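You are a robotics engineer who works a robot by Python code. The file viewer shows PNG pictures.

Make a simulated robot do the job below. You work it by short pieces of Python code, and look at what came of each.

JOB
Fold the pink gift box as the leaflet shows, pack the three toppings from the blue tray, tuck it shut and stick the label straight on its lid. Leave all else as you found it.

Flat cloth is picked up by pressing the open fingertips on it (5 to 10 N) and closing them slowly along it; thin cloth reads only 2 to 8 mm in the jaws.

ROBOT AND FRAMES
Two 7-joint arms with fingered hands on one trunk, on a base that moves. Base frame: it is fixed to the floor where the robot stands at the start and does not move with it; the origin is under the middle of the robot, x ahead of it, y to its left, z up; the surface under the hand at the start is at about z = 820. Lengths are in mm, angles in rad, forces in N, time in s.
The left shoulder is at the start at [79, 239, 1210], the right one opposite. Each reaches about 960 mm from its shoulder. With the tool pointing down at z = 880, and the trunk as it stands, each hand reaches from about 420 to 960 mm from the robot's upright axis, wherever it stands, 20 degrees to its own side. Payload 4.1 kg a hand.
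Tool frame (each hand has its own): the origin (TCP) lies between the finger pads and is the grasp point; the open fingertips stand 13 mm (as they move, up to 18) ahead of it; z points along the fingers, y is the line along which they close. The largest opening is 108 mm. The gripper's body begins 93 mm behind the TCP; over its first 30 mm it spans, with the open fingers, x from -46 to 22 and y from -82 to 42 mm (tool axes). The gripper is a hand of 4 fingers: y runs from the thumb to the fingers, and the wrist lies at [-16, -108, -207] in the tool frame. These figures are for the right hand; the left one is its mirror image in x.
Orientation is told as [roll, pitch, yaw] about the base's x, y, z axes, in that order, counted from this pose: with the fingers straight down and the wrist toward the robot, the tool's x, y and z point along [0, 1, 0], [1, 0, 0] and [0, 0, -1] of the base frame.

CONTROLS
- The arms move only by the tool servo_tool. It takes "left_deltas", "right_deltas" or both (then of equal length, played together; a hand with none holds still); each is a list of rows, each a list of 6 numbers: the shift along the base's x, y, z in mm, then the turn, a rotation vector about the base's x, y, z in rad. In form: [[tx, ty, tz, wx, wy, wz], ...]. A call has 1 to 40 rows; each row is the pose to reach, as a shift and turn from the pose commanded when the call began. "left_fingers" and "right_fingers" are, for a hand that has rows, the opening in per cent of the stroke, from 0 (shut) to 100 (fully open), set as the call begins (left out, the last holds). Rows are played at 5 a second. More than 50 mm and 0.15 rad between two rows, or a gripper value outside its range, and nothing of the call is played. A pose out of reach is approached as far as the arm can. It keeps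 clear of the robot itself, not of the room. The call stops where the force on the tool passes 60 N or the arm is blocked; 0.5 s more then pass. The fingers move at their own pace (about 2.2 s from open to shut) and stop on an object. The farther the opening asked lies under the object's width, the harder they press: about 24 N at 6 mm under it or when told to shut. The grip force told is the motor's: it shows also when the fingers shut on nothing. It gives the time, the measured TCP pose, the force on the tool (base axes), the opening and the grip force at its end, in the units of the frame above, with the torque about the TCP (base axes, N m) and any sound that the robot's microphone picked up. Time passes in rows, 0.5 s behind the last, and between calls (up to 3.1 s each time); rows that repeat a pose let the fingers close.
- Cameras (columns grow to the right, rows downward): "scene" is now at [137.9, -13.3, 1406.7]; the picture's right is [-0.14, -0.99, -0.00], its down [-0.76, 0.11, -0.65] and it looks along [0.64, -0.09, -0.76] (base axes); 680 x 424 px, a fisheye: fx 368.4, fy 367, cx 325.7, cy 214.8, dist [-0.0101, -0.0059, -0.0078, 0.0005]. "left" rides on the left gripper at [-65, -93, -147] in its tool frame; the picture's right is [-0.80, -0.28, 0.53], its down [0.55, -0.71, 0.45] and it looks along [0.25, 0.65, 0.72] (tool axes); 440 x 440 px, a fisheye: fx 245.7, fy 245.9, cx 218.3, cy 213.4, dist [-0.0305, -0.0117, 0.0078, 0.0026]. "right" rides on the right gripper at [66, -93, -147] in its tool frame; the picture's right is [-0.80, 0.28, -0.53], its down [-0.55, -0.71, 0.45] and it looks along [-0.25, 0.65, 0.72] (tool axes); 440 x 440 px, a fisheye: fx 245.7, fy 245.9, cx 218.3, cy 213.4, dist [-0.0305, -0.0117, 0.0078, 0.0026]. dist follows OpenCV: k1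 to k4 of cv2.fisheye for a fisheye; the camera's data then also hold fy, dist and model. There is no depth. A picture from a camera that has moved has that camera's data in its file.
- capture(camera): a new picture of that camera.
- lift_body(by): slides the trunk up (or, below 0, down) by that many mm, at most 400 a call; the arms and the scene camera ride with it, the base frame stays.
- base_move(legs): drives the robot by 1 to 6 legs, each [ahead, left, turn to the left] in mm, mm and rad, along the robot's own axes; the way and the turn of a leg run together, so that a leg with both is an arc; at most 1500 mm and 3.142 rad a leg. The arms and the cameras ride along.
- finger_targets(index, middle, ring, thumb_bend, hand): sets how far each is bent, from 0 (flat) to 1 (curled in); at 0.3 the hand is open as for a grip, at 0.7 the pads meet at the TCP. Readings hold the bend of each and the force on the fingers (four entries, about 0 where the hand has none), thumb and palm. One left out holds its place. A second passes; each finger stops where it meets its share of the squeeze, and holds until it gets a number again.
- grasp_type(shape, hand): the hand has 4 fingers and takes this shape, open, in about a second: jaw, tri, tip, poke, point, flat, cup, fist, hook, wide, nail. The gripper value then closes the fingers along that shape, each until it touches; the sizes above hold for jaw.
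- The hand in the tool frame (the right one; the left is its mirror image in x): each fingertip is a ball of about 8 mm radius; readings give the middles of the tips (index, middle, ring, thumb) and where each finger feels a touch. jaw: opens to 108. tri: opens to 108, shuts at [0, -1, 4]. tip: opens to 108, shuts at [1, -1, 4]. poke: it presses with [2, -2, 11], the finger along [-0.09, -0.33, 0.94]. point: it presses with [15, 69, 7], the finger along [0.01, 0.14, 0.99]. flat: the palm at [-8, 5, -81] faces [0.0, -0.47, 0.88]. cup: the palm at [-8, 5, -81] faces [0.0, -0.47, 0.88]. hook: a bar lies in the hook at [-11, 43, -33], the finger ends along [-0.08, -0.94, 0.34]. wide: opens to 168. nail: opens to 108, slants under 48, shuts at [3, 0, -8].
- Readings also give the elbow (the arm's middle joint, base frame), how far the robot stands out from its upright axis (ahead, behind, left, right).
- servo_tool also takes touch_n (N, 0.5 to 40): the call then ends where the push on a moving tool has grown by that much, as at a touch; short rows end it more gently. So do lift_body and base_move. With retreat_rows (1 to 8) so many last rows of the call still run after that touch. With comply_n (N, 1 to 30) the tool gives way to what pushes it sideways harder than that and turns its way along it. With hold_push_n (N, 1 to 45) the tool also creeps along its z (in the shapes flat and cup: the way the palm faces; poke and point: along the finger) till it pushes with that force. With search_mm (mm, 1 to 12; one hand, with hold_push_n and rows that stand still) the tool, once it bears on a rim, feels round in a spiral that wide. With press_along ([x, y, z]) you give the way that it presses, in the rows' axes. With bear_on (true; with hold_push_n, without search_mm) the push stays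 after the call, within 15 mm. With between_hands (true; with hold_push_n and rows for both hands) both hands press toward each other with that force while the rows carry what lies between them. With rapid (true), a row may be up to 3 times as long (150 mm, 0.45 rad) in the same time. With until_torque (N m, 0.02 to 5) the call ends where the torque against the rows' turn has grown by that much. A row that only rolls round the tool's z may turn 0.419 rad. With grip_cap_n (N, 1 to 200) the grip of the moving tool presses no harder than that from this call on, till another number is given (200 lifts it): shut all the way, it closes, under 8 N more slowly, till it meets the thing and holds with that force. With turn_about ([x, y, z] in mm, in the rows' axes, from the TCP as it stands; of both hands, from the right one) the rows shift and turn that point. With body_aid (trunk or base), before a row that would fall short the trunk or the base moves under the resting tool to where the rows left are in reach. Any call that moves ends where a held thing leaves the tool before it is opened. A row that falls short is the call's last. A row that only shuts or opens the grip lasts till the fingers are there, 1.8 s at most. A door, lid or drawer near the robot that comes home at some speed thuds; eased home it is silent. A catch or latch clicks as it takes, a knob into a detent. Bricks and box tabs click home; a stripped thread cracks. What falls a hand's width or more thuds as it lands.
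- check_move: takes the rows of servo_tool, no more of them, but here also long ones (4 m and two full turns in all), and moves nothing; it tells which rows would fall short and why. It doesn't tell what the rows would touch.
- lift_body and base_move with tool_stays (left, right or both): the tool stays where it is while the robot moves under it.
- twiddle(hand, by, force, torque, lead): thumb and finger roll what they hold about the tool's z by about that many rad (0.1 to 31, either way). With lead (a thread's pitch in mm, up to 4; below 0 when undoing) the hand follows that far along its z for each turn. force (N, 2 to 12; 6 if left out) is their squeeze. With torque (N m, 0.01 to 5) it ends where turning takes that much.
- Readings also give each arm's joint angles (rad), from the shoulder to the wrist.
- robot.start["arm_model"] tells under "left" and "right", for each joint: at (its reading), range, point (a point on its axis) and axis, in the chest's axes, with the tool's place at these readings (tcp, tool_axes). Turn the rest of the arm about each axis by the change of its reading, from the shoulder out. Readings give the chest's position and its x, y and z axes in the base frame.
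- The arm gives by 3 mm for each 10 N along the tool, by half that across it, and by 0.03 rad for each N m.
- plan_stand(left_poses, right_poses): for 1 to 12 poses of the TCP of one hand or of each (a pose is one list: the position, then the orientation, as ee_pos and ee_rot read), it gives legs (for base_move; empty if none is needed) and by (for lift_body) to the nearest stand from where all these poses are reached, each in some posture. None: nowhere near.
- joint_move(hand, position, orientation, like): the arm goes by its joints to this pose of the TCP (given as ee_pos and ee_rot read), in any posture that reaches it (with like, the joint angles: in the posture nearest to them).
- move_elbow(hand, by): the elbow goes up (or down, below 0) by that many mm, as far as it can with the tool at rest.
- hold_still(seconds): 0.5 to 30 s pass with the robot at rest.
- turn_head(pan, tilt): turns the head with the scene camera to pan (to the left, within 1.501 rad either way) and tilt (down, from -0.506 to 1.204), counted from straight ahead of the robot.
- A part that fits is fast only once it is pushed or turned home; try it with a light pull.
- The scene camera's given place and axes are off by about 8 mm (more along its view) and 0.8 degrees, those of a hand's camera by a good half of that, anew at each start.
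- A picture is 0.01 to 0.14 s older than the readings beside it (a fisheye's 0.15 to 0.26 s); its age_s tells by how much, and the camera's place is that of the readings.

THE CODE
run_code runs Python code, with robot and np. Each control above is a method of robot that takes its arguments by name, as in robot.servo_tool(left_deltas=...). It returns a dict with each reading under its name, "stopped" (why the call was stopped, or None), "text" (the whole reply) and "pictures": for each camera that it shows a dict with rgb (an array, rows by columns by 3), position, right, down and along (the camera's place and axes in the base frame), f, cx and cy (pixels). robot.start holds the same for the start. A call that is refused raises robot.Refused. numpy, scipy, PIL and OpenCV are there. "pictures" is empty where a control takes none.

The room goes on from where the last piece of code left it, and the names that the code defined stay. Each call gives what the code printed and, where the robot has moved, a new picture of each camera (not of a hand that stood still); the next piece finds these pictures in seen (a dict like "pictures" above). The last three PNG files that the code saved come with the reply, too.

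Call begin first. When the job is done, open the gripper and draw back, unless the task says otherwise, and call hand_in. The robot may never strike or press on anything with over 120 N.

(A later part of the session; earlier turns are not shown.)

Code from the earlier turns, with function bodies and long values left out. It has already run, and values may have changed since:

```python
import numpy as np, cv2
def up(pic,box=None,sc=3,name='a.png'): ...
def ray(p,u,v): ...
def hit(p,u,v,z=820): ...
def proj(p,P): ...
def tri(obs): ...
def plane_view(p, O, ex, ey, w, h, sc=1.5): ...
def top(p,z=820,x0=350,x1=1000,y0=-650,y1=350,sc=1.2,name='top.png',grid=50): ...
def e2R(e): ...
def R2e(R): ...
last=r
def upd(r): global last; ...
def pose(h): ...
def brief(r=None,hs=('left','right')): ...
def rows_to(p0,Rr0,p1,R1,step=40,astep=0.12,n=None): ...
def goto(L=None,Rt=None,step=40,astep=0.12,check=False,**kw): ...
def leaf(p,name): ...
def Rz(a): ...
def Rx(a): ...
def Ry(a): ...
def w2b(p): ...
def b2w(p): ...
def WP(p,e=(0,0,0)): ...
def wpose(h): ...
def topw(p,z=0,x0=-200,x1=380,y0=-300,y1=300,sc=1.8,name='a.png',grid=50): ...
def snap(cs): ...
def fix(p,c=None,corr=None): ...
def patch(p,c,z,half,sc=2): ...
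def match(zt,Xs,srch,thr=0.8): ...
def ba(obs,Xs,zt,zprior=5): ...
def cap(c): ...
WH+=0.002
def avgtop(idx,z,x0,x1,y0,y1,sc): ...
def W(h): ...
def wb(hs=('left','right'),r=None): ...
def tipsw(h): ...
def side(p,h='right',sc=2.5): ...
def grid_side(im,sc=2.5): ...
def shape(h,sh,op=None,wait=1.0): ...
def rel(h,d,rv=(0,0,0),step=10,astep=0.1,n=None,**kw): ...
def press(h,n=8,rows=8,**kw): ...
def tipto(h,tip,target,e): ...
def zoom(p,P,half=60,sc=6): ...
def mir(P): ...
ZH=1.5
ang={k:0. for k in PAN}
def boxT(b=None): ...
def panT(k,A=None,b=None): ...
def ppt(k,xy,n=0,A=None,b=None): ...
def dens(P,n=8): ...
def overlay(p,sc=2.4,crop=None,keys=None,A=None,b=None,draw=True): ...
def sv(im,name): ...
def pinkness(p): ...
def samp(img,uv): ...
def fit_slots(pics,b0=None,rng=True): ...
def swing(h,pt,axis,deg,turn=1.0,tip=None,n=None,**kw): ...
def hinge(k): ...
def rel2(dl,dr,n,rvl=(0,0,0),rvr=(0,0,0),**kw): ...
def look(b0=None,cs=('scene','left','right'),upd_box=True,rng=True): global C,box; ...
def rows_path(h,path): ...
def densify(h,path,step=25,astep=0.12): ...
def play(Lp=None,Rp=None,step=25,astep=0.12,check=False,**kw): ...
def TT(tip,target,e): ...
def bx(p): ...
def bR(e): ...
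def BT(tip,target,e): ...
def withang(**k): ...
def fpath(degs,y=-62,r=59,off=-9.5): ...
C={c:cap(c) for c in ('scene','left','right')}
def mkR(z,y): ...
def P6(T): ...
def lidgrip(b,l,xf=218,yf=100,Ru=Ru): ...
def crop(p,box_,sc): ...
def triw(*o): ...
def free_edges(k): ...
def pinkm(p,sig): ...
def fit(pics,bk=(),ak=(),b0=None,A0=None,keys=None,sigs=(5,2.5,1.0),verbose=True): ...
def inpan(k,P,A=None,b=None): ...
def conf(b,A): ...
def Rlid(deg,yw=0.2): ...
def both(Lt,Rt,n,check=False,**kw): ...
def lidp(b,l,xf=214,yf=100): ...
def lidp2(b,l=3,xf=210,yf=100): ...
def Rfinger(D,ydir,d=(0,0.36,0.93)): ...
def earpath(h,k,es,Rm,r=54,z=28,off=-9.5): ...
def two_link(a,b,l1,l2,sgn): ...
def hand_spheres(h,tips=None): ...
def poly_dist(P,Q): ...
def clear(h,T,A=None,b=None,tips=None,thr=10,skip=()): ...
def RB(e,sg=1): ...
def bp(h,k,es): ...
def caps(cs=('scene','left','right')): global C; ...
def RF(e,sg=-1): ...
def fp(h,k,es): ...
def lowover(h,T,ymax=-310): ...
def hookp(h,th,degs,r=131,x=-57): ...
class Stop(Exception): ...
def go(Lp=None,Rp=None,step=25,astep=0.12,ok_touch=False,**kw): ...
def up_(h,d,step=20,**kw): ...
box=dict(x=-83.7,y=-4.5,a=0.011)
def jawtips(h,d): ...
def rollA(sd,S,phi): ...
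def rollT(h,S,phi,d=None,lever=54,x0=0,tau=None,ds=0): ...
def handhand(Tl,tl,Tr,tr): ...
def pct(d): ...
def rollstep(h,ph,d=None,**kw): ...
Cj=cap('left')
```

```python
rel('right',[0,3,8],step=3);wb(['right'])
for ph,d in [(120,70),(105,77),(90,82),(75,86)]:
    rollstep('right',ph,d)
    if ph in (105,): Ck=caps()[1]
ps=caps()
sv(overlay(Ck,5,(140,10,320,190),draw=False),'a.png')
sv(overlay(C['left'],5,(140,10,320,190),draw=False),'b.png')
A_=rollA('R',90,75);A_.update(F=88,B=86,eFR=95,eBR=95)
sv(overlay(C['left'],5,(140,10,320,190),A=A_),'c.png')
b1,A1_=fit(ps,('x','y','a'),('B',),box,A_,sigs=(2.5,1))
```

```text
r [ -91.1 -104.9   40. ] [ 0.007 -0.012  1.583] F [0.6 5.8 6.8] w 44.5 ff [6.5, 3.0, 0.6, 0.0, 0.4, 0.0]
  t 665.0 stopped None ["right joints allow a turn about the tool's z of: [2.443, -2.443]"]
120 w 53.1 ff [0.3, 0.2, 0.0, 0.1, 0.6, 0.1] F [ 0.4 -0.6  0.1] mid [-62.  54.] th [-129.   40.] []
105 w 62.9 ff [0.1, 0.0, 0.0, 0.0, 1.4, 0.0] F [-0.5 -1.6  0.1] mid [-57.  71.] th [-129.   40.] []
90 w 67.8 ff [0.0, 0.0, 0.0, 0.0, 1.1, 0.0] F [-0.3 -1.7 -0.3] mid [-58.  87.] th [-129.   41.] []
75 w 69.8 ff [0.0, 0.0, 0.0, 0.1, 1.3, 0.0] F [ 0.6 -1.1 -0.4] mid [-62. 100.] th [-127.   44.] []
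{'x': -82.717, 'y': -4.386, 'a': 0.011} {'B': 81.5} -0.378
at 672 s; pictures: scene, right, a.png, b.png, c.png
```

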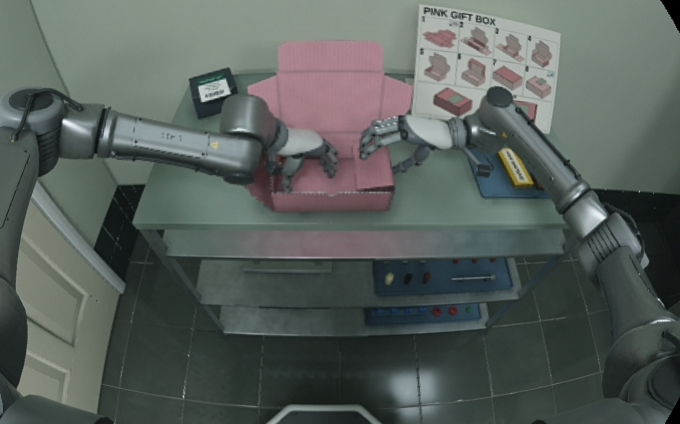

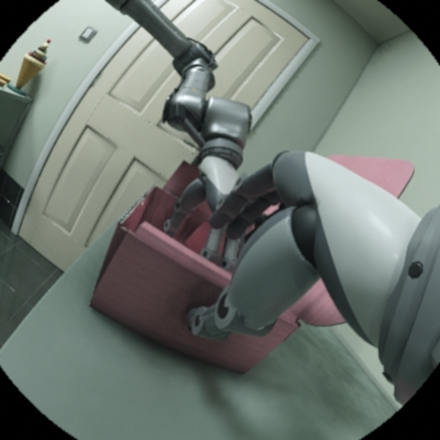

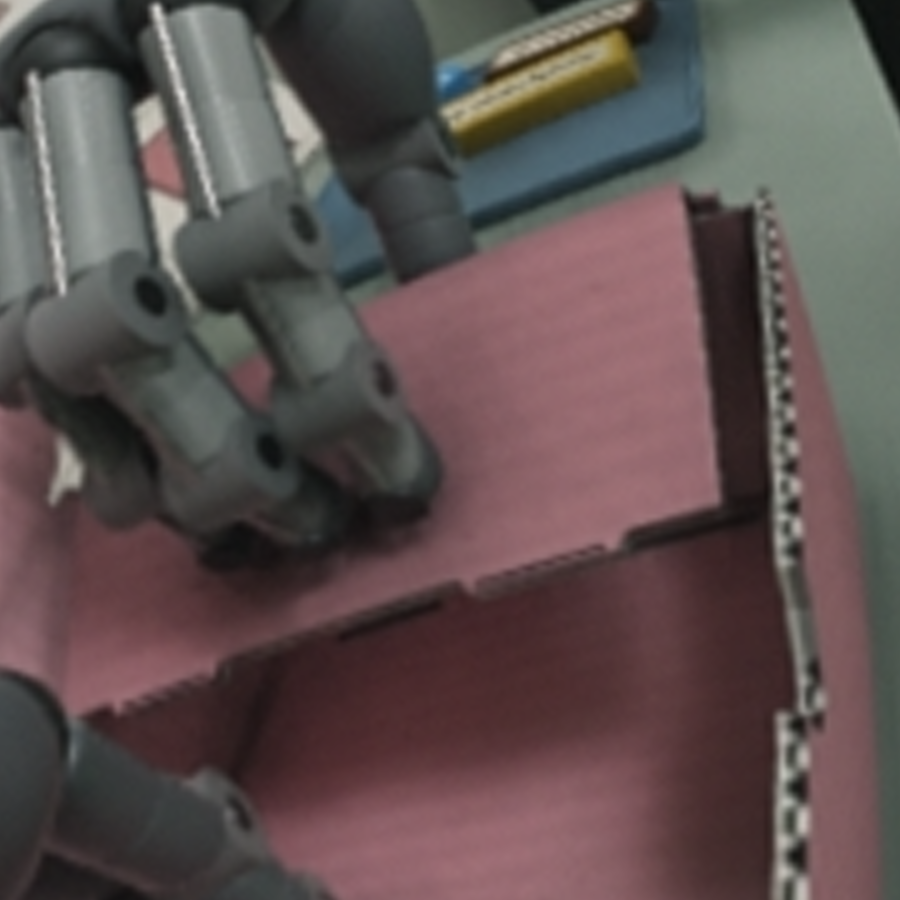

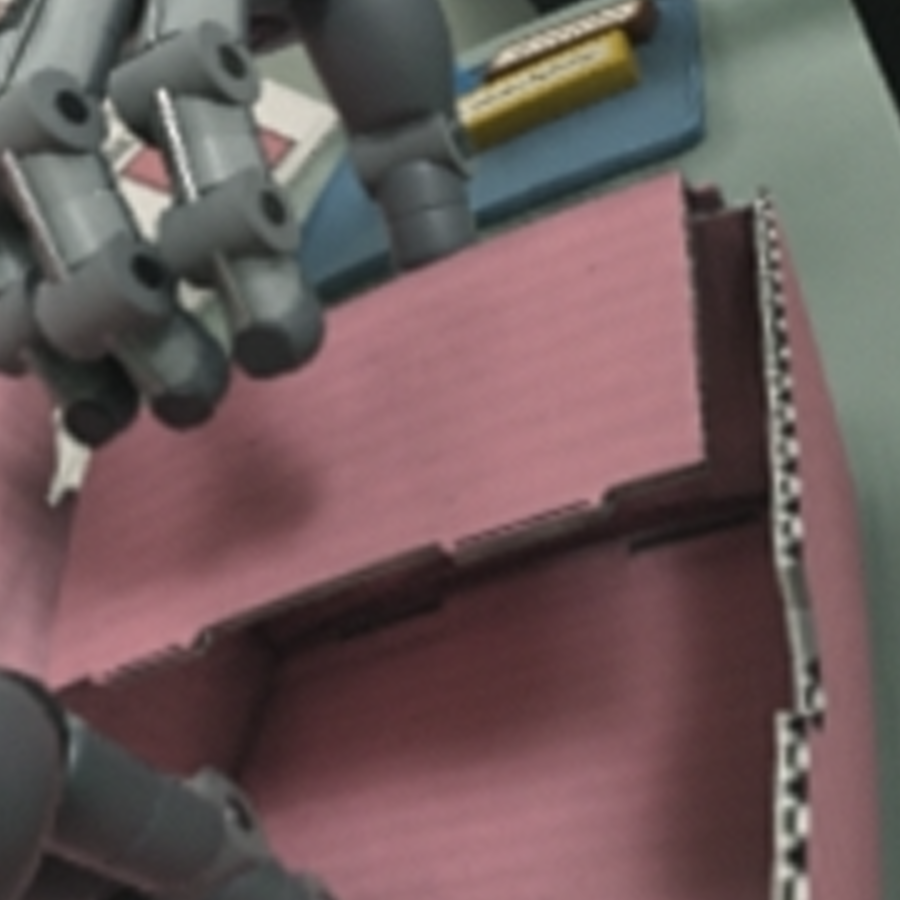

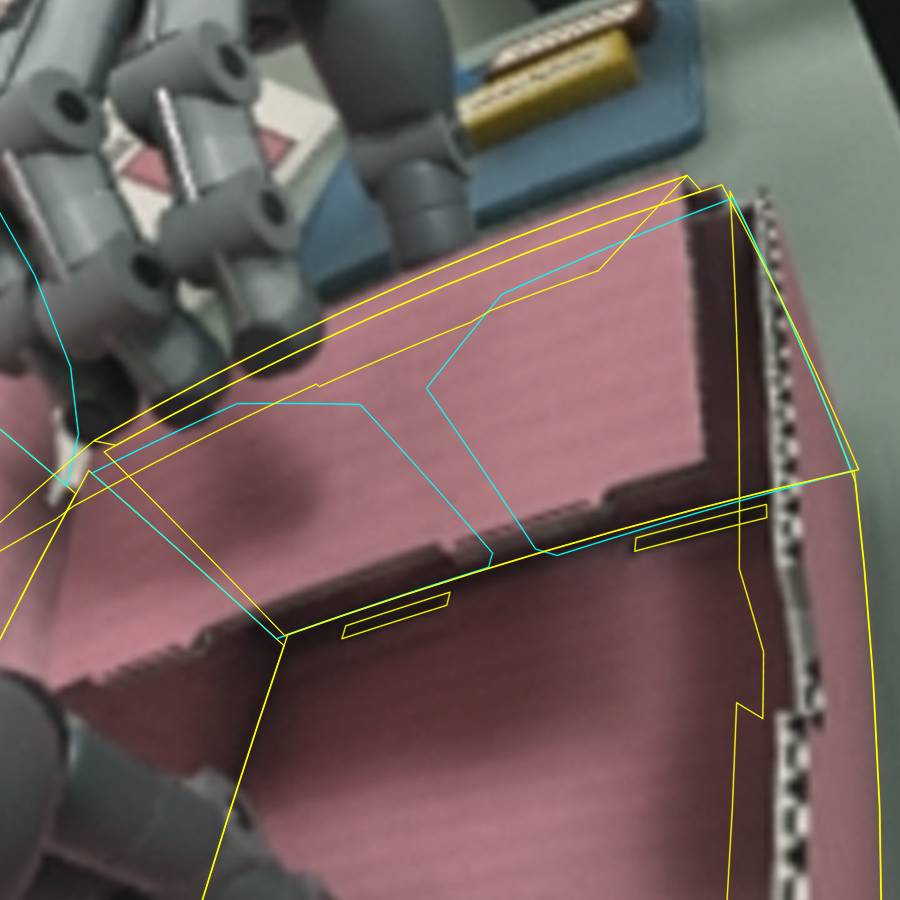

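```python
up_('right',[0,-45,25],step=8); up_('right',[0,-10,70],step=20)
def cam_pose(h,pos,look_at,up_dir,pix=(130,230)):
    """tool pose that puts the hand camera at pos with pixel `pix` looking at look_at"""
    p=C[h]; P,Rm=pose(h)
    q=cap(h); d_tool=Rm.T@ray(q,*pix); c_tool=Rm.T@(q['position']-P)
    f=mkR(d_tool,[0,0,-1]); F=mkR(np.array(look_at,float)-pos,up_dir); Rn=F@f.T
    return (np.array(pos,float)-Rn@c_tool,Rn)
T=cam_pose('right',bx([-235,-108,140]),bx([-70,-110,60]),[0,-0.8,0.6],pix=(130,215))
print(T[0],R2e(T[1]));A_=rollA('R',60,105)
pa=[(T[0]+[-30,-30,60],T[1]),T]
print(play(Rp=pa,check=True,step=45),[clear('right',t,A_) for t in densify('right',pa,50,0.4)])
```

```text
[-188.39760929 -151.58966155   10.406756  ] [ 0.88061991 -0.13275843 -0.89213684]
right hand would fall short: row 19 (row 19: the arm would meet the robot's body; short by 4.0 mm and 0.052 rad; another posture of the arm reaches the last pose; with body_aid the robot looks for a place from which the rows are in reach) [{}, {}, {}, {}, {}, {}, {}, {'mid/table': 2, 'mid_tip/table': -3, 'ring/table': -7, 'ring_tip/table': -12}]
at 675 s; pictures: scene, right
```

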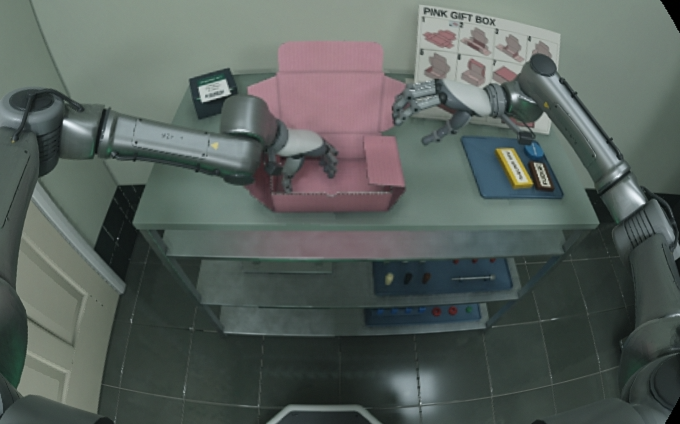

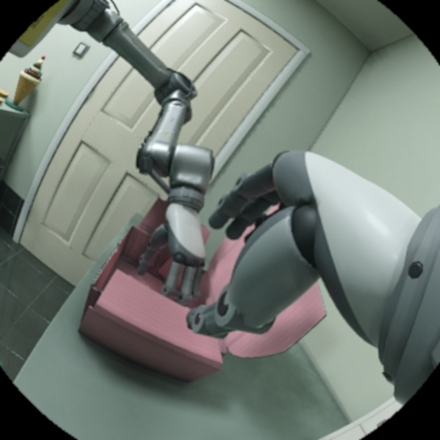

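```python
T=BT([0,0,0],[-60,-200,85],[0,-0.65,0.0])
pa=[BT([0,0,0],[-50,-230,170],[0,-0.5,0.3]),T]
t=play(Rp=pa,check=True,step=45);print(t,[clear('right',t_,A_) for t_ in densify('right',pa,50,0.4)])
if 'every row' in t:
    go(Rp=pa,step=25)
    ps=caps()
    b1,A1_=fit(ps,('x','y','a'),('B','F','SR','PR','IR'),box,withang(SR=65,PR=70,IR=35),sigs=(2.5,1))
    sv(overlay(C['right'],6,(20,130,200,310),draw=False),'a.png');sv(overlay(C['right'],6,(20,130,200,310),A=A1_,b=b1),'b.png')
    sv(overlay(C['left'],5,(140,10,320,190),draw=False),'c.png')
```

```text
every row is in reach [{}, {}, {}, {}, {}, {}]
{'x': -82.894, 'y': -5.308, 'a': 0.013} {'B': 81.4, 'F': 81.8, 'SR': 72.7, 'PR': 66.4, 'IR': 33.3} -0.519
at 679 s; pictures: scene, right, a.png, b.png, c.png
```

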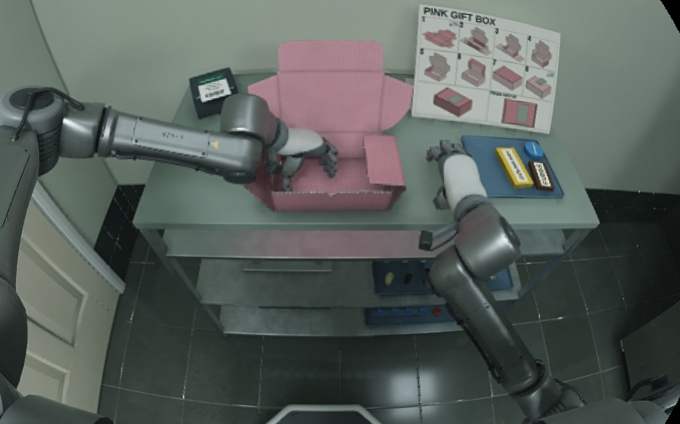

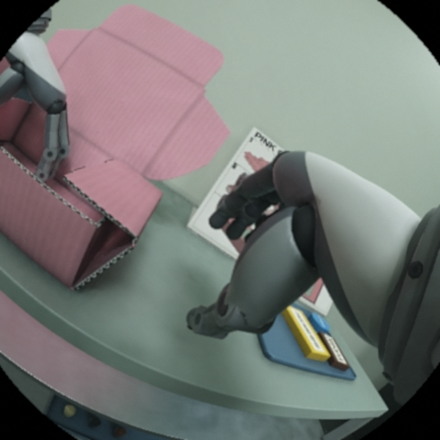

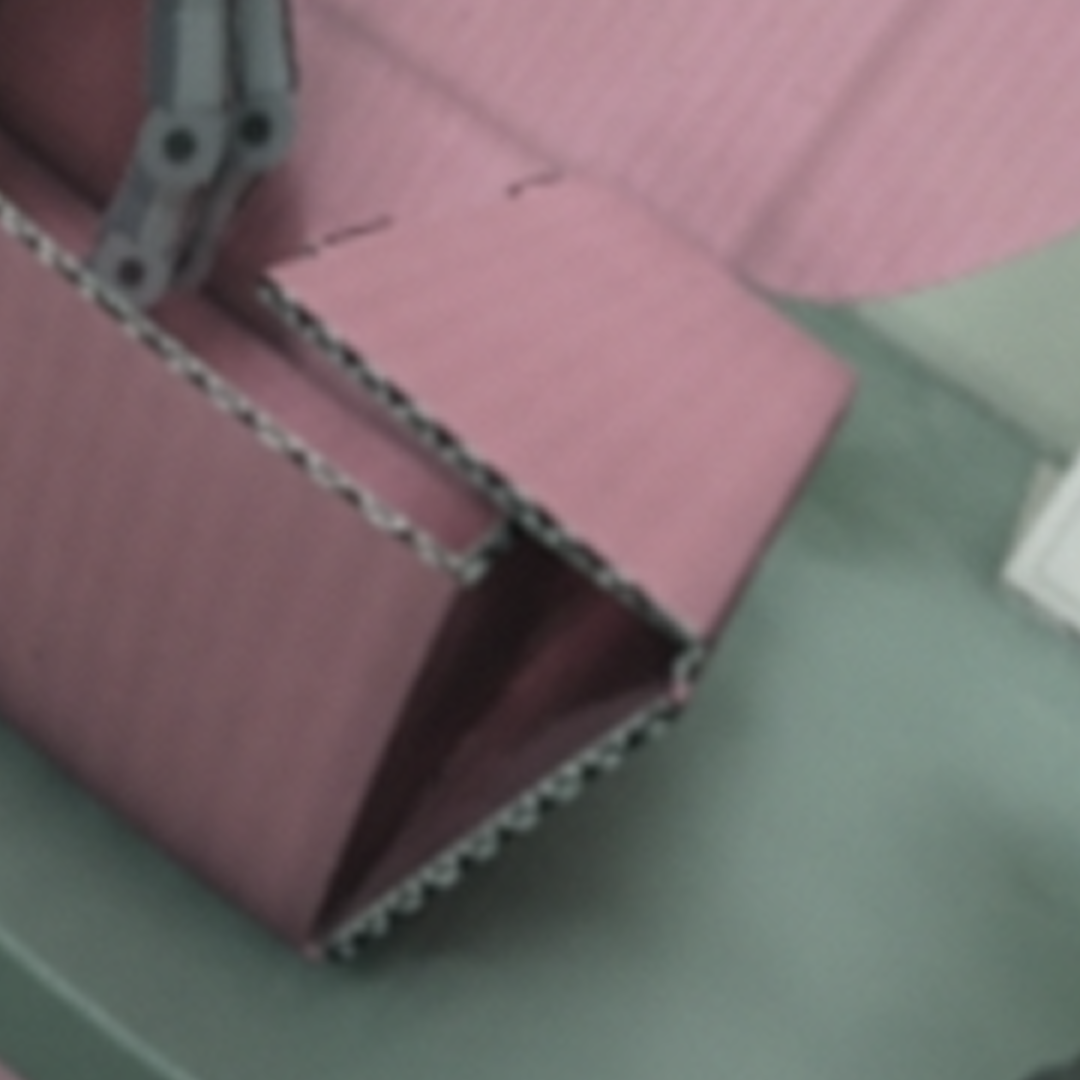

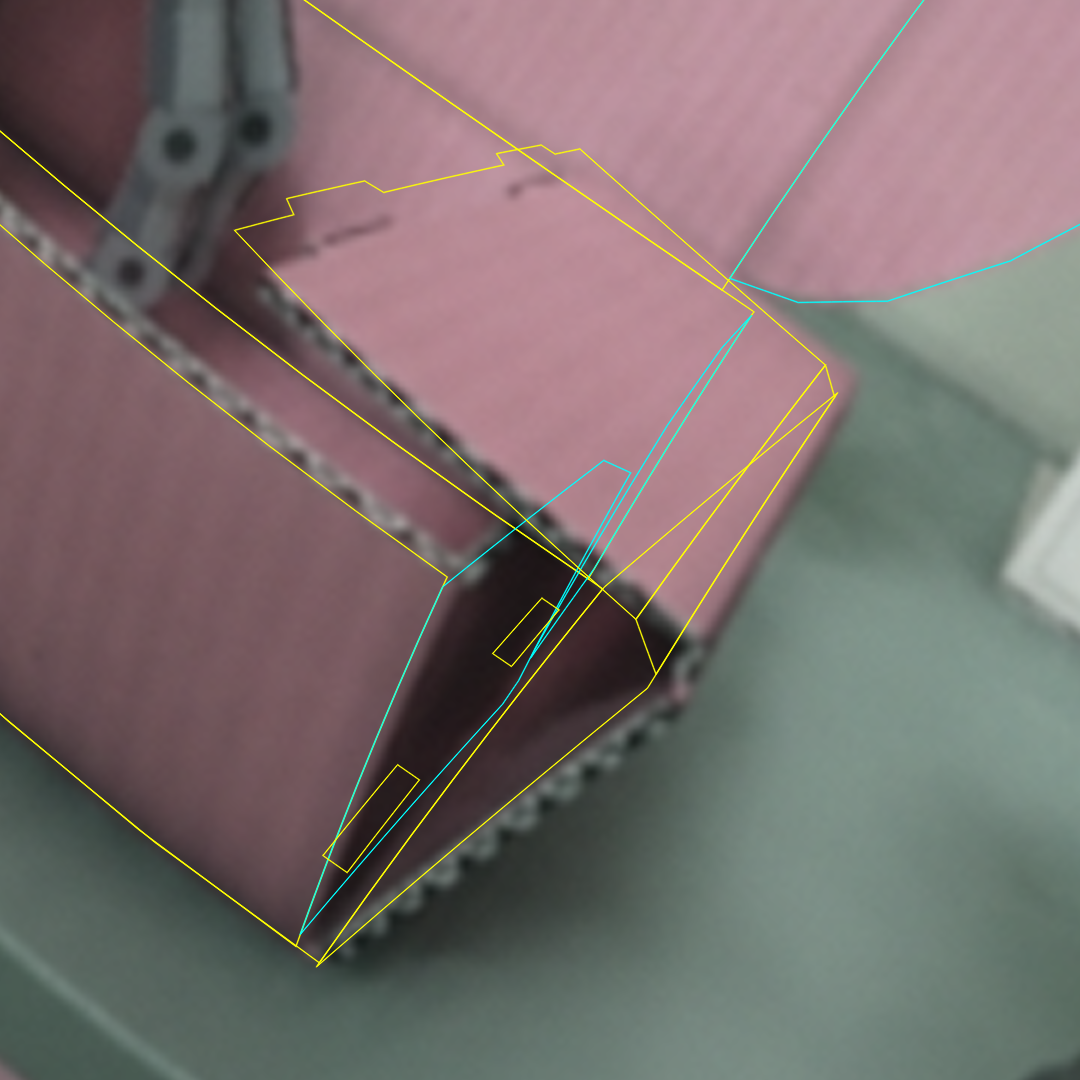

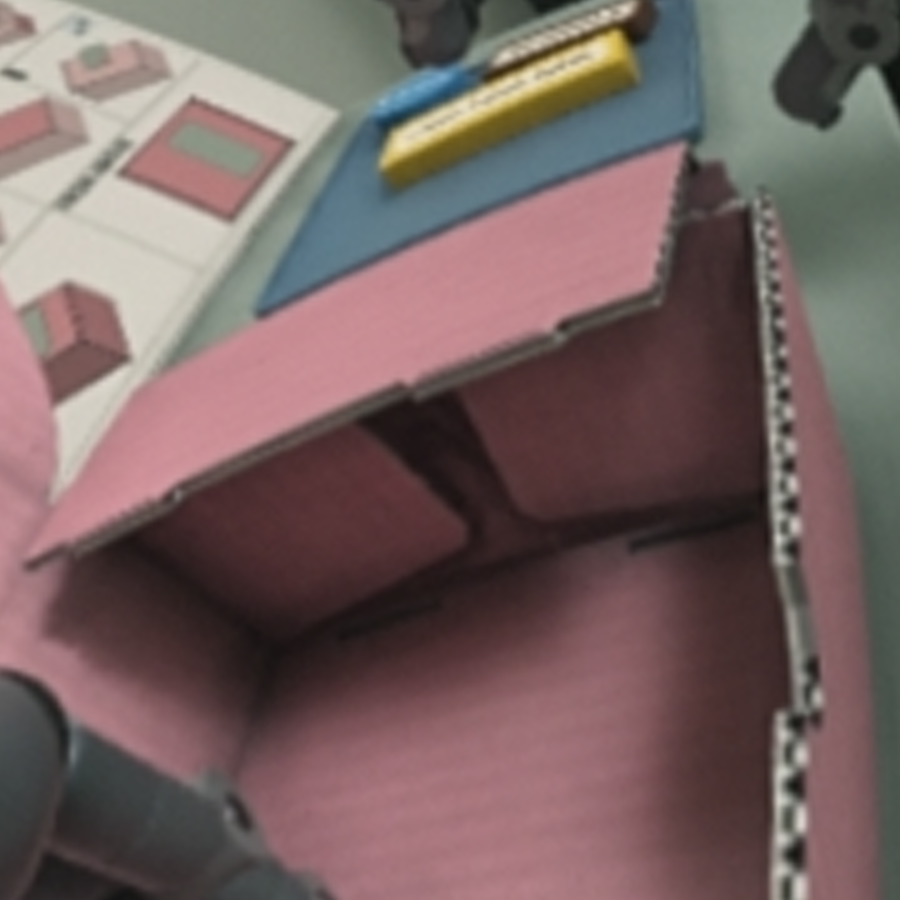

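```python
box=dict(x=-83,y=-5,a=0.012); ang.update(SR=68,PR=50,IR=50,F=81.5,B=81.4)
for p_,nm in ((Cj,'jam'),(C['left'],'now')):
    fit([p_],(),('B',),box,ang,keys=['wR','lid'],sigs=(2.5,1))
def Fangle(p):
    # top edge of the front wall is a bright, un-pink line: find the F whose top edge is least pink
    im=pinkness(p); best=[]
    for F_ in np.arange(74,98,0.25):
        P=ppt('F',np.array([[-145.5,y] for y in np.r_[np.linspace(-105,-15,25),np.linspace(15,105,25)]]),0,withang(F=F_))
        best.append((samp(im,proj(p,w2b(P))).mean(),F_))
    return min(best)[1]
print('F jam',Fangle(Cj),'now',Fangle(C['left']),Fangle(C['right']))
thJ=np.array(last['right_fingertips'][3]);fmR=np.array(last['right_fingertips'][0]);print(last['right_fingertips'])
Rp_=e2R([0.15,-0.75,0.35])
def fw(F_,z=55,y=-75): return TT(fmR,ppt('F',[-74.5-z,y],-9.5,withang(F=F_)),bR(Rp_))
pa=[(fw(70)[0]+[-30,-60,40],fw(70)[1]),fw(70)]
print(play(Rp=pa+[fw(92)],check=True),[clear('right',t_) for t_ in densify('right',pa,30,0.4)],clear('right',fw(92),withang(F=92)),handhand(wpose('left'),None,fw(92),None))
```

```text
{'x': -83, 'y': -5, 'a': 0.012} {'B': 81.5} -0.337
{'x': -83, 'y': -5, 'a': 0.012} {'B': 81.4} -0.397
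F jam 74.0 now 74.75 84.25
[[9.2, 42.2, 4.0], [-10.4, 42.3, 4.6], [-26.8, 43.7, -0.4], [-4.4, -43.6, 3.2]]
every row is in reach [{}, {}, {}, {}, {}, {}, {'mid/F': 5, 'mid_tip/F': 3, 'ring/F': -2, 'ring_tip/F': -3, 'ring/eFR': -2, 'ring_tip/eFR': -1}] {'idx/F': 3, 'idx_tip/F': 0, 'mid/F': -5, 'mid_tip/F': -9, 'ring/F': -8, 'ring_tip/F': -5, 'mid/eFR': 8, 'ring/eFR': -8, 'ring_tip/eFR': -4, 'mid/IR': 6, 'ring/IR': -5} (101, 'idx', 'idx_tip')
at 679 s; pictures: scene
```

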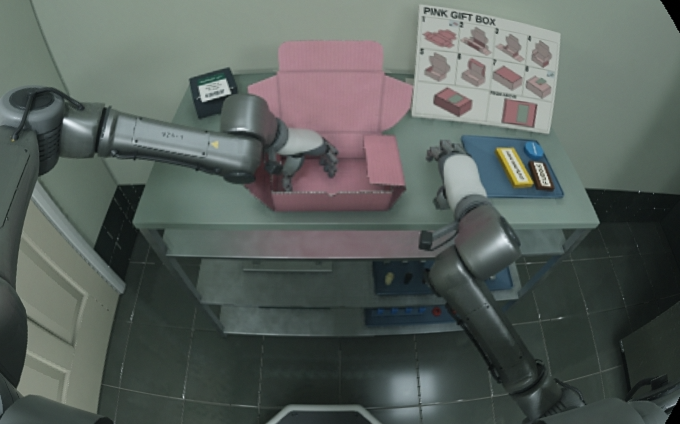

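```python
Rp_=e2R([0,-0.75,0.0])
def fw(F_,z=55,y=-65): return TT(fmR,ppt('F',[-74.5-z,y],-9.5,withang(F=F_)),bR(Rp_))
pa=[BT([0,0,0],[-140,-200,85],Rp_),(fw(68)[0]+[-15,0,10],fw(70)[1]),fw(70)]
t=play(Rp=pa+[fw(92)],check=True);print(t,[clear('right',t_) for t_ in densify('right',pa,30,0.4)],clear('right',fw(92),withang(F=92)))
C0=cap('left')
if 'every row' in t:
    go(Rp=pa,step=20)
    for F_ in (78,82,86,90,93):
        go(Rp=[fw(F_)],step=2);print(F_,last['right_finger forces'])
        if sum(last['right_finger forces'])>4: break
    upd(robot.hold_still(seconds=10));print(last['right_finger forces'])
    C1=cap('left')
    for F_ in (90,87,84,81,74):
        go(Rp=[fw(F_)],step=2);print(F_,last['right_finger forces'])
    ps=caps()
    sv(np.hstack([overlay(p_,3,(190,20,330,400),draw=False) for p_ in (C0,C1,C['left'])]),'a.png')
```

```text
every row is in reach [{}, {}, {}, {}, {}, {}, {}, {}, {}] {'idx/F': 4, 'idx_tip/F': 0, 'mid/F': 4, 'mid_tip/F': 0, 'ring/F': 6, 'ring_tip/F': 2, 'ring/eFR': 10, 'ring_tip/eFR': 7}
78 [0.0, 0.0, 0.0, 0.0, 0.1, 0.1]
82 [0.0, 0.4, 0.0, 0.0, 0.0, 0.0]
86 [0.0, 0.5, 0.0, 0.0, 0.0, 0.0]
90 [0.1, 1.0, 0.0, 0.0, 0.0, 0.0]
93 [1.7, 0.4, 0.1, 0.0, 0.0, 0.1]
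[2.1, 0.8, 0.1, 0.1, 0.0, 0.0]
90 [2.1, 0.0, 0.1, 0.0, 0.0, 0.1]
87 [0.0, 0.0, 0.1, 0.0, 0.1, 0.0]
84 [0.1, 0.0, 0.0, 0.0, 0.0, 0.0]
81 [0.1, 0.1, 0.0, 0.0, 0.1, 0.0]
74 [0.0, 0.1, 0.1, 0.0, 0.0, 0.1]
at 702 s; pictures: scene, right, a.png
```

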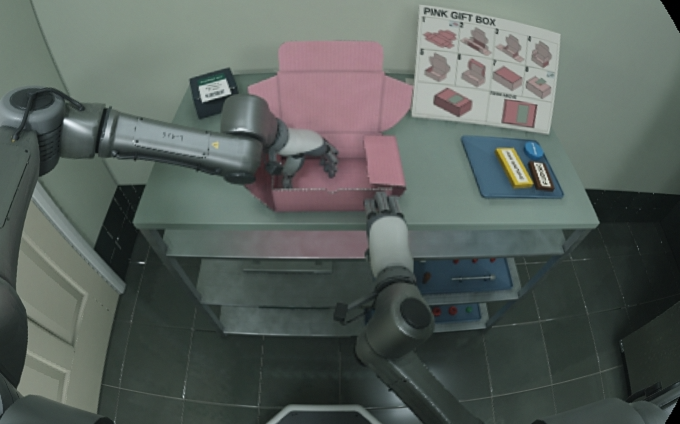

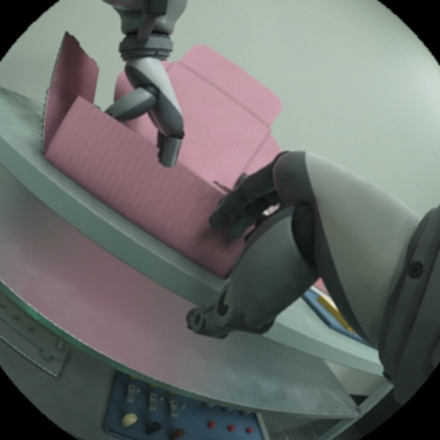

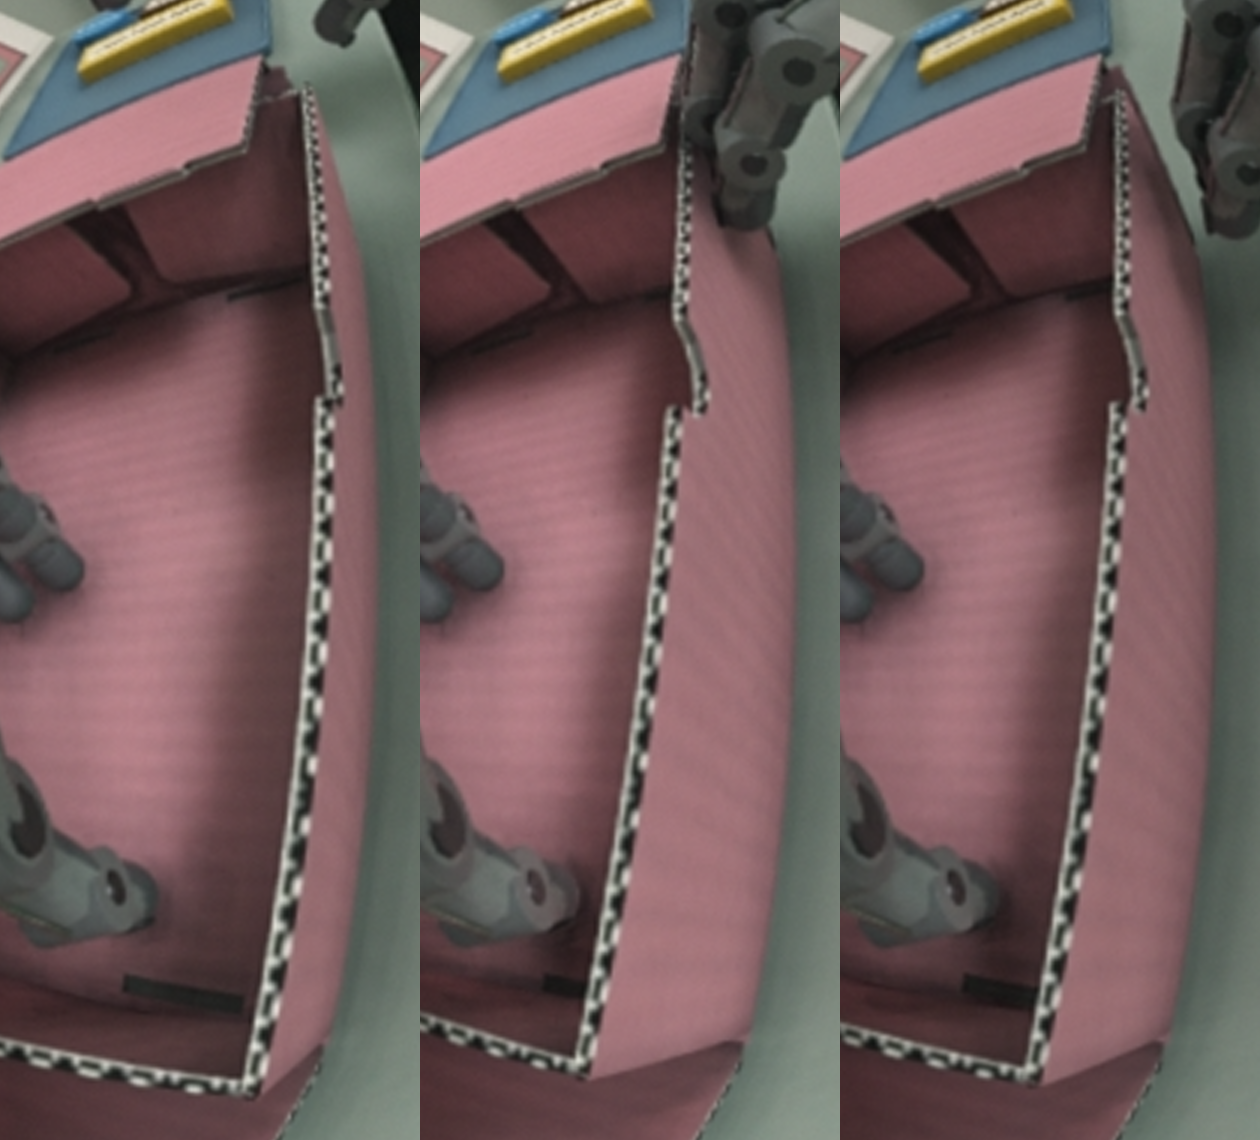

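```python
ang['F']=89.5
Rw=mkR([0.15,0.93,-0.3],[1,0,0])
fm=np.array(last['right_fingertips'][1])
def bw(B_,y=-128,off=-9.5): return TT(fm,ppt('lid',[232,y],off,withang(B=B_)),bR(Rw))
pa=[BT([0,0,0],[-150,-200,150],Rp_),(bw(76)[0]+[-10,-75,10],bw(76)[1]),bw(76)]
t=play(Rp=pa+[bw(94)],check=True,step=45);print(t,[clear('right',t_) for t_ in densify('right',pa,30,0.4)],clear('right',bw(94),withang(B=92)),handhand(wpose('left'),None,bw(94),None))
if 'every row' in t:
    go(Rp=pa,step=25)
    for B_ in (80,84,88,91,93,95,97):
        go(Rp=[bw(B_)],step=4);print(B_,last['right_finger forces'])
        if sum(last['right_finger forces'][:3])>1.0: break
    upd(robot.hold_still(seconds=8));print(last['right_finger forces'])
    ps=caps();fit(ps,(),('B','lid'),box,withang(B=92),sigs=(2.5,1))
    go(Rp=[bw(82)],step=3)
    up_('right',[-5,-75,10],step=15)
    ps=caps()
    b1,A1_=fit(ps,('x','y','a'),('B','lid'),box,withang(B=89),sigs=(2.5,1))
    sv(overlay(C['left'],5,(140,10,320,190),draw=False),'c.png')
```

```text
every row is in reach [{}, {}, {}, {}, {}, {}, {}, {}, {}, {}, {}, {}, {}, {}, {'idx/wR': 10, 'idx_tip/wR': 5}, {'idx/wR': 8, 'idx_tip/wR': 8, 'mid/wR': 10}, {'idx/wR': 5, 'mid/wR': 9}] {'idx_tip/lid': 8, 'idx/wR': -4, 'idx_tip/wR': -5, 'mid/wR': -6, 'mid_tip/wR': -5, 'ring/wR': -5, 'ring_tip/wR': -6} (123, 'idx', 'thumb_tip')
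80 [0.4, 0.0, 0.0, 0.0, 0.1, 0.0]
84 [0.3, 0.0, 0.0, 0.0, 0.1, 0.1]
88 [0.2, 0.1, 0.0, 0.0, 0.1, 0.0]
91 [0.3, 0.0, 0.0, 0.0, 0.0, 0.1]
93 [0.7, 0.0, 0.4, 0.1, 0.0, 0.1]
[0.4, 0.0, 0.1, 0.1, 0.0, 0.0]
{'x': -83, 'y': -5, 'a': 0.012} {'B': 94.0, 'lid': -0.9} -0.444
{'x': -85.276, 'y': -6.177, 'a': 0.014} {'B': 89.2, 'lid': 1.0} -0.537
at 725 s; pictures: scene, right, c.png
```

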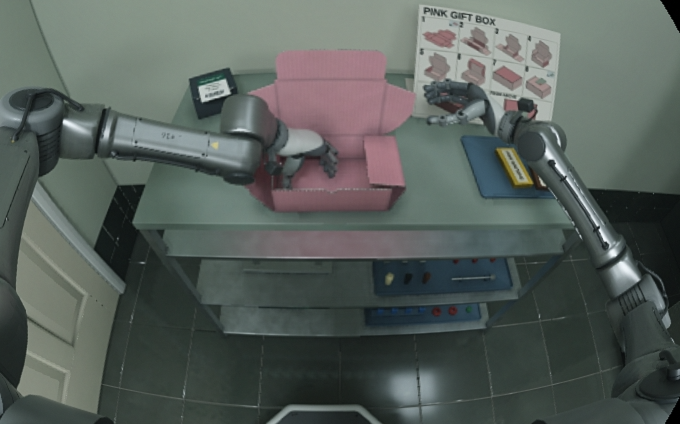

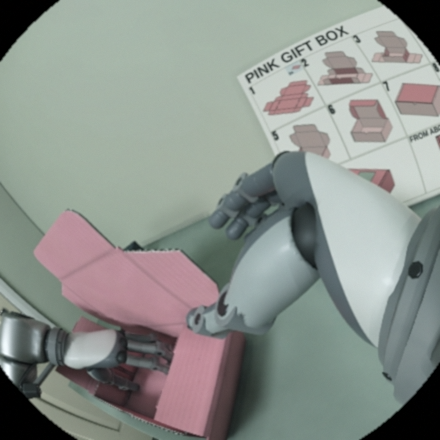

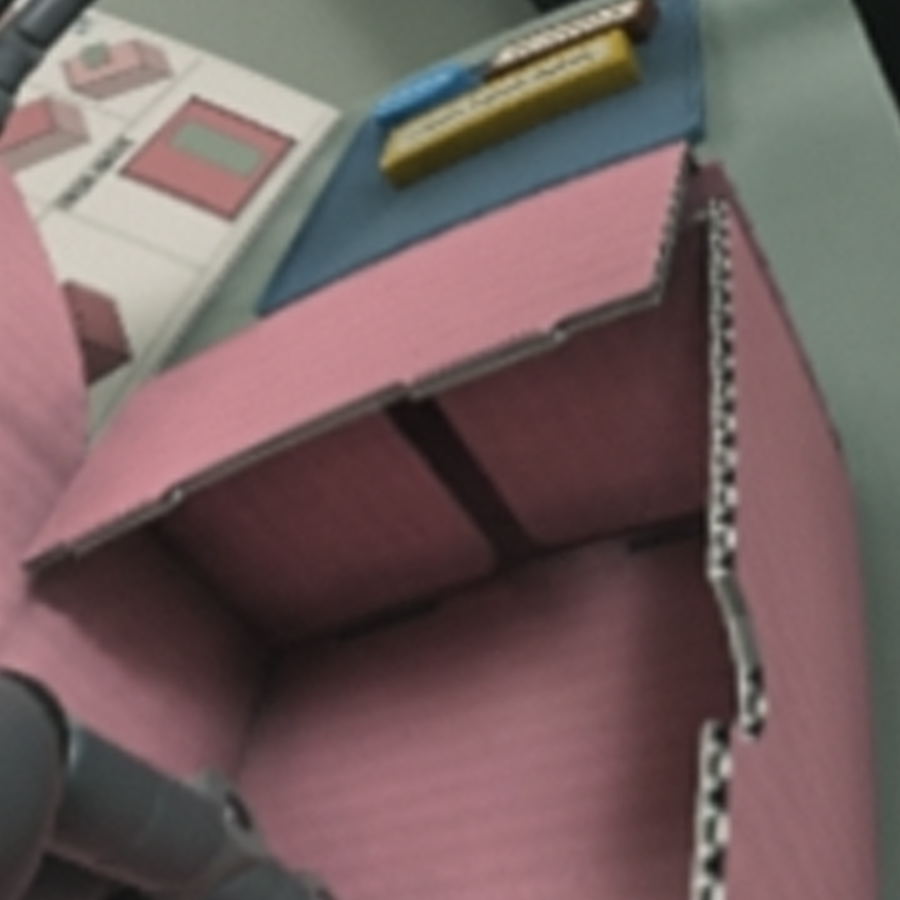

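```python
ang.update(F=89.5,B=89.5,eFR=92,eBR=92); box=dict(x=-83.3,y=-5,a=0.012)
T0=rollT('right',90,75,d=86)[0]
pa=[(T0[0]+[-10,-70,90],T0[1]),(T0[0]+[0,-32,6],T0[1])]
t=play(Rp=pa+[T0],check=True,step=45);print(t,[clear('right',t_,thr=8) for t_ in densify('right',pa,30,0.4)])
def rollstep(h,ph,d=None,**kw):
    T,d0=rollT(h,90,ph,d=d,**kw); a={('Lp' if h=='left' else 'Rp'):[T]}
    if d is not None: a[h+'_fingers']=pct(d)
    go(**a,step=3,astep=0.04,touch_n=9,ok_touch=True)
    tp=inpan('base',tipsw(h))+[0,0,ZH]
    print(ph,'w',last[h+'_grip_width'],'ff',last[h+'_finger forces'],'F',np.round(Rz(-WH)@last[h+'_contact_force'],1),'mid',np.round(tp[1,1:]),'th',np.round(tp[3,1:]),last['stopped'],extra())
    return sum(last[h+'_finger forces'][:3])
def extra(): return [l for l in last['text'].split('\n') if not l.split(':')[0].startswith(('left','right','clock','trunk travel','robot x','stands out','chest','head pan'))]
if 'every row' in t:
    go(Rp=pa,step=25,right_fingers=pct(86))
    go(Rp=[T0],step=5);wb(['right'])
    for ph,d in [(90,82),(105,77),(120,70),(135,61),(148,52)]:
        if rollstep('right',ph,d)>8 or last['stopped']: break
    ps=caps()
    sv(overlay(C['left'],5,(140,10,320,190),draw=False),'c.png')
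```

```text
every row is in reach [{'idx_tip/wR': 6}, {'mid/wR': 7, 'mid_tip/wR': 2}, {'ring/wR': 8}, {}, {}, {}, {}, {}, {}]
r [ -91.2 -102.4   76.6] [-0.003 -0.724  1.584] F [ 0.1 -0.7 -0.1] w 71.0 ff [0.1, 0.0, 0.0, 0.1, 1.1, 0.0]
  t 730.8 stopped None ["right joints allow a turn about the tool's z of: [3.665, -2.094]"]
90 w 66.5 ff [0.1, 0.1, 0.0, 0.0, 0.8, 0.0] F [ 0.8 -0.4  1.2] mid [-58.  86.] th [-130.   43.] None []
105 w 61.6 ff [0.2, 0.2, 0.0, 0.0, 0.4, 0.1] F [ 0.2 -1.1  0.3] mid [-56.  71.] th [-127.   41.] None []
120 w 46.6 ff [0.7, 0.1, 0.2, 0.0, 2.5, 0.0] F [ 0.4 -1.2  0.1] mid [-64.  57.] th [-125.   41.] None []
135 w 43.6 ff [0.0, 0.1, 0.9, 0.0, 0.9, 0.0] F [-0.7 -0.2  1.1] mid [-66.  45.] th [-124.   37.] None []
148 w 33.2 ff [0.3, 0.1, 0.6, 0.0, 1.6, 0.0] F [-0.4 -1.9  2.4] mid [-77.  33.] th [-124.   32.] None []
at 738 s; pictures: scene, right, c.png
```

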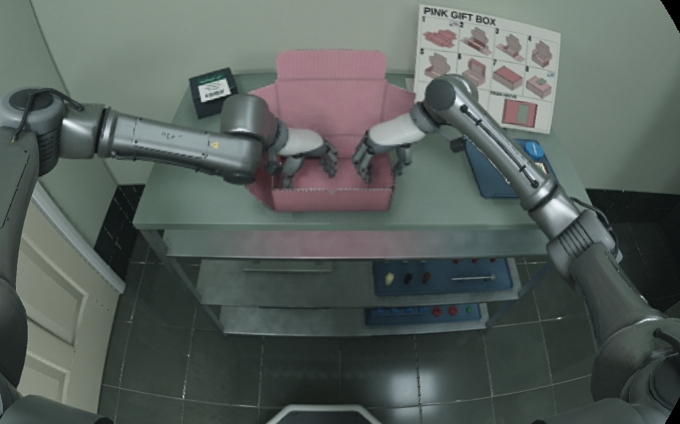

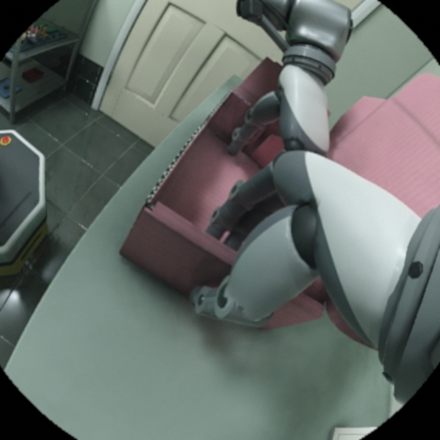

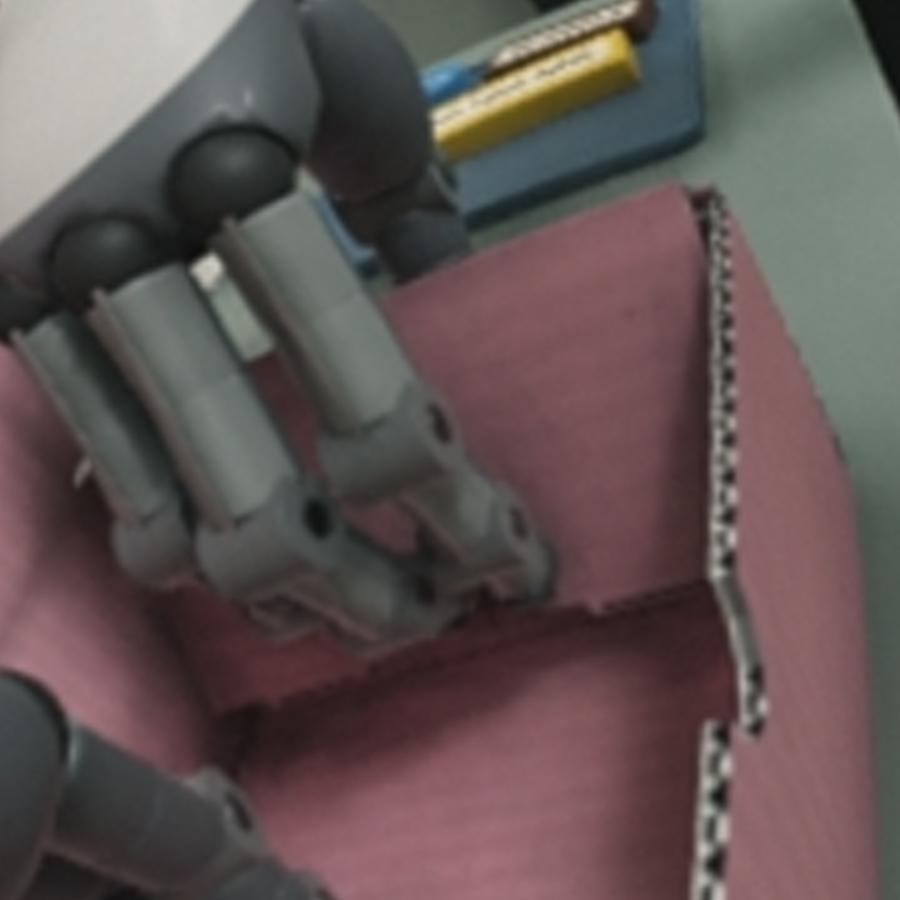

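```python
for ph,d in [(160,42),(170,34),(179,27)]:
    f_=rollstep('right',ph,d,lever=52)
    if f_>14 or last['stopped']: break
print(last['right_grasp_force'])
ps=caps();wb()
sv(overlay(C['left'],5,(140,10,320,190),draw=False),'c.png')
```

```text
160 w 24.7 ff [1.9, 0.0, 0.0, 0.1, 8.6, 0.0] F [ 2.  -6.8  2.1] mid [-90.  29.] th [-123.   28.] None []
170 w 22.2 ff [1.8, 0.2, 0.1, 0.0, 10.0, 0.0] F [ 4.6 -7.7  3.3] mid [-96.  27.] th [-123.   29.] None []
179 w 18.2 ff [2.6, 0.4, 0.1, 0.0, 9.6, 0.1] F [ 2.1 -6.9  8.6] mid [-100.   25.] th [-124.   26.] None []
14.1
l [-85.9  38.1  13.6] [ 0.009 -0.012 -0.99 ] F [ 0.9  0.4 25.1] w 79.0 ff [1.2, 8.0, 0.0, 0.0, 15.6, 0.0]
r [ -91.6 -117.1   27.2] [-0.003 -0.009  1.579] F [ 1.2 -5.9  8.4] w 16.2 ff [2.7, 0.8, 0.1, 0.0, 9.9, 0.1]
  t 741.6 stopped None []
at 742 s; pictures: scene, right, c.png
```

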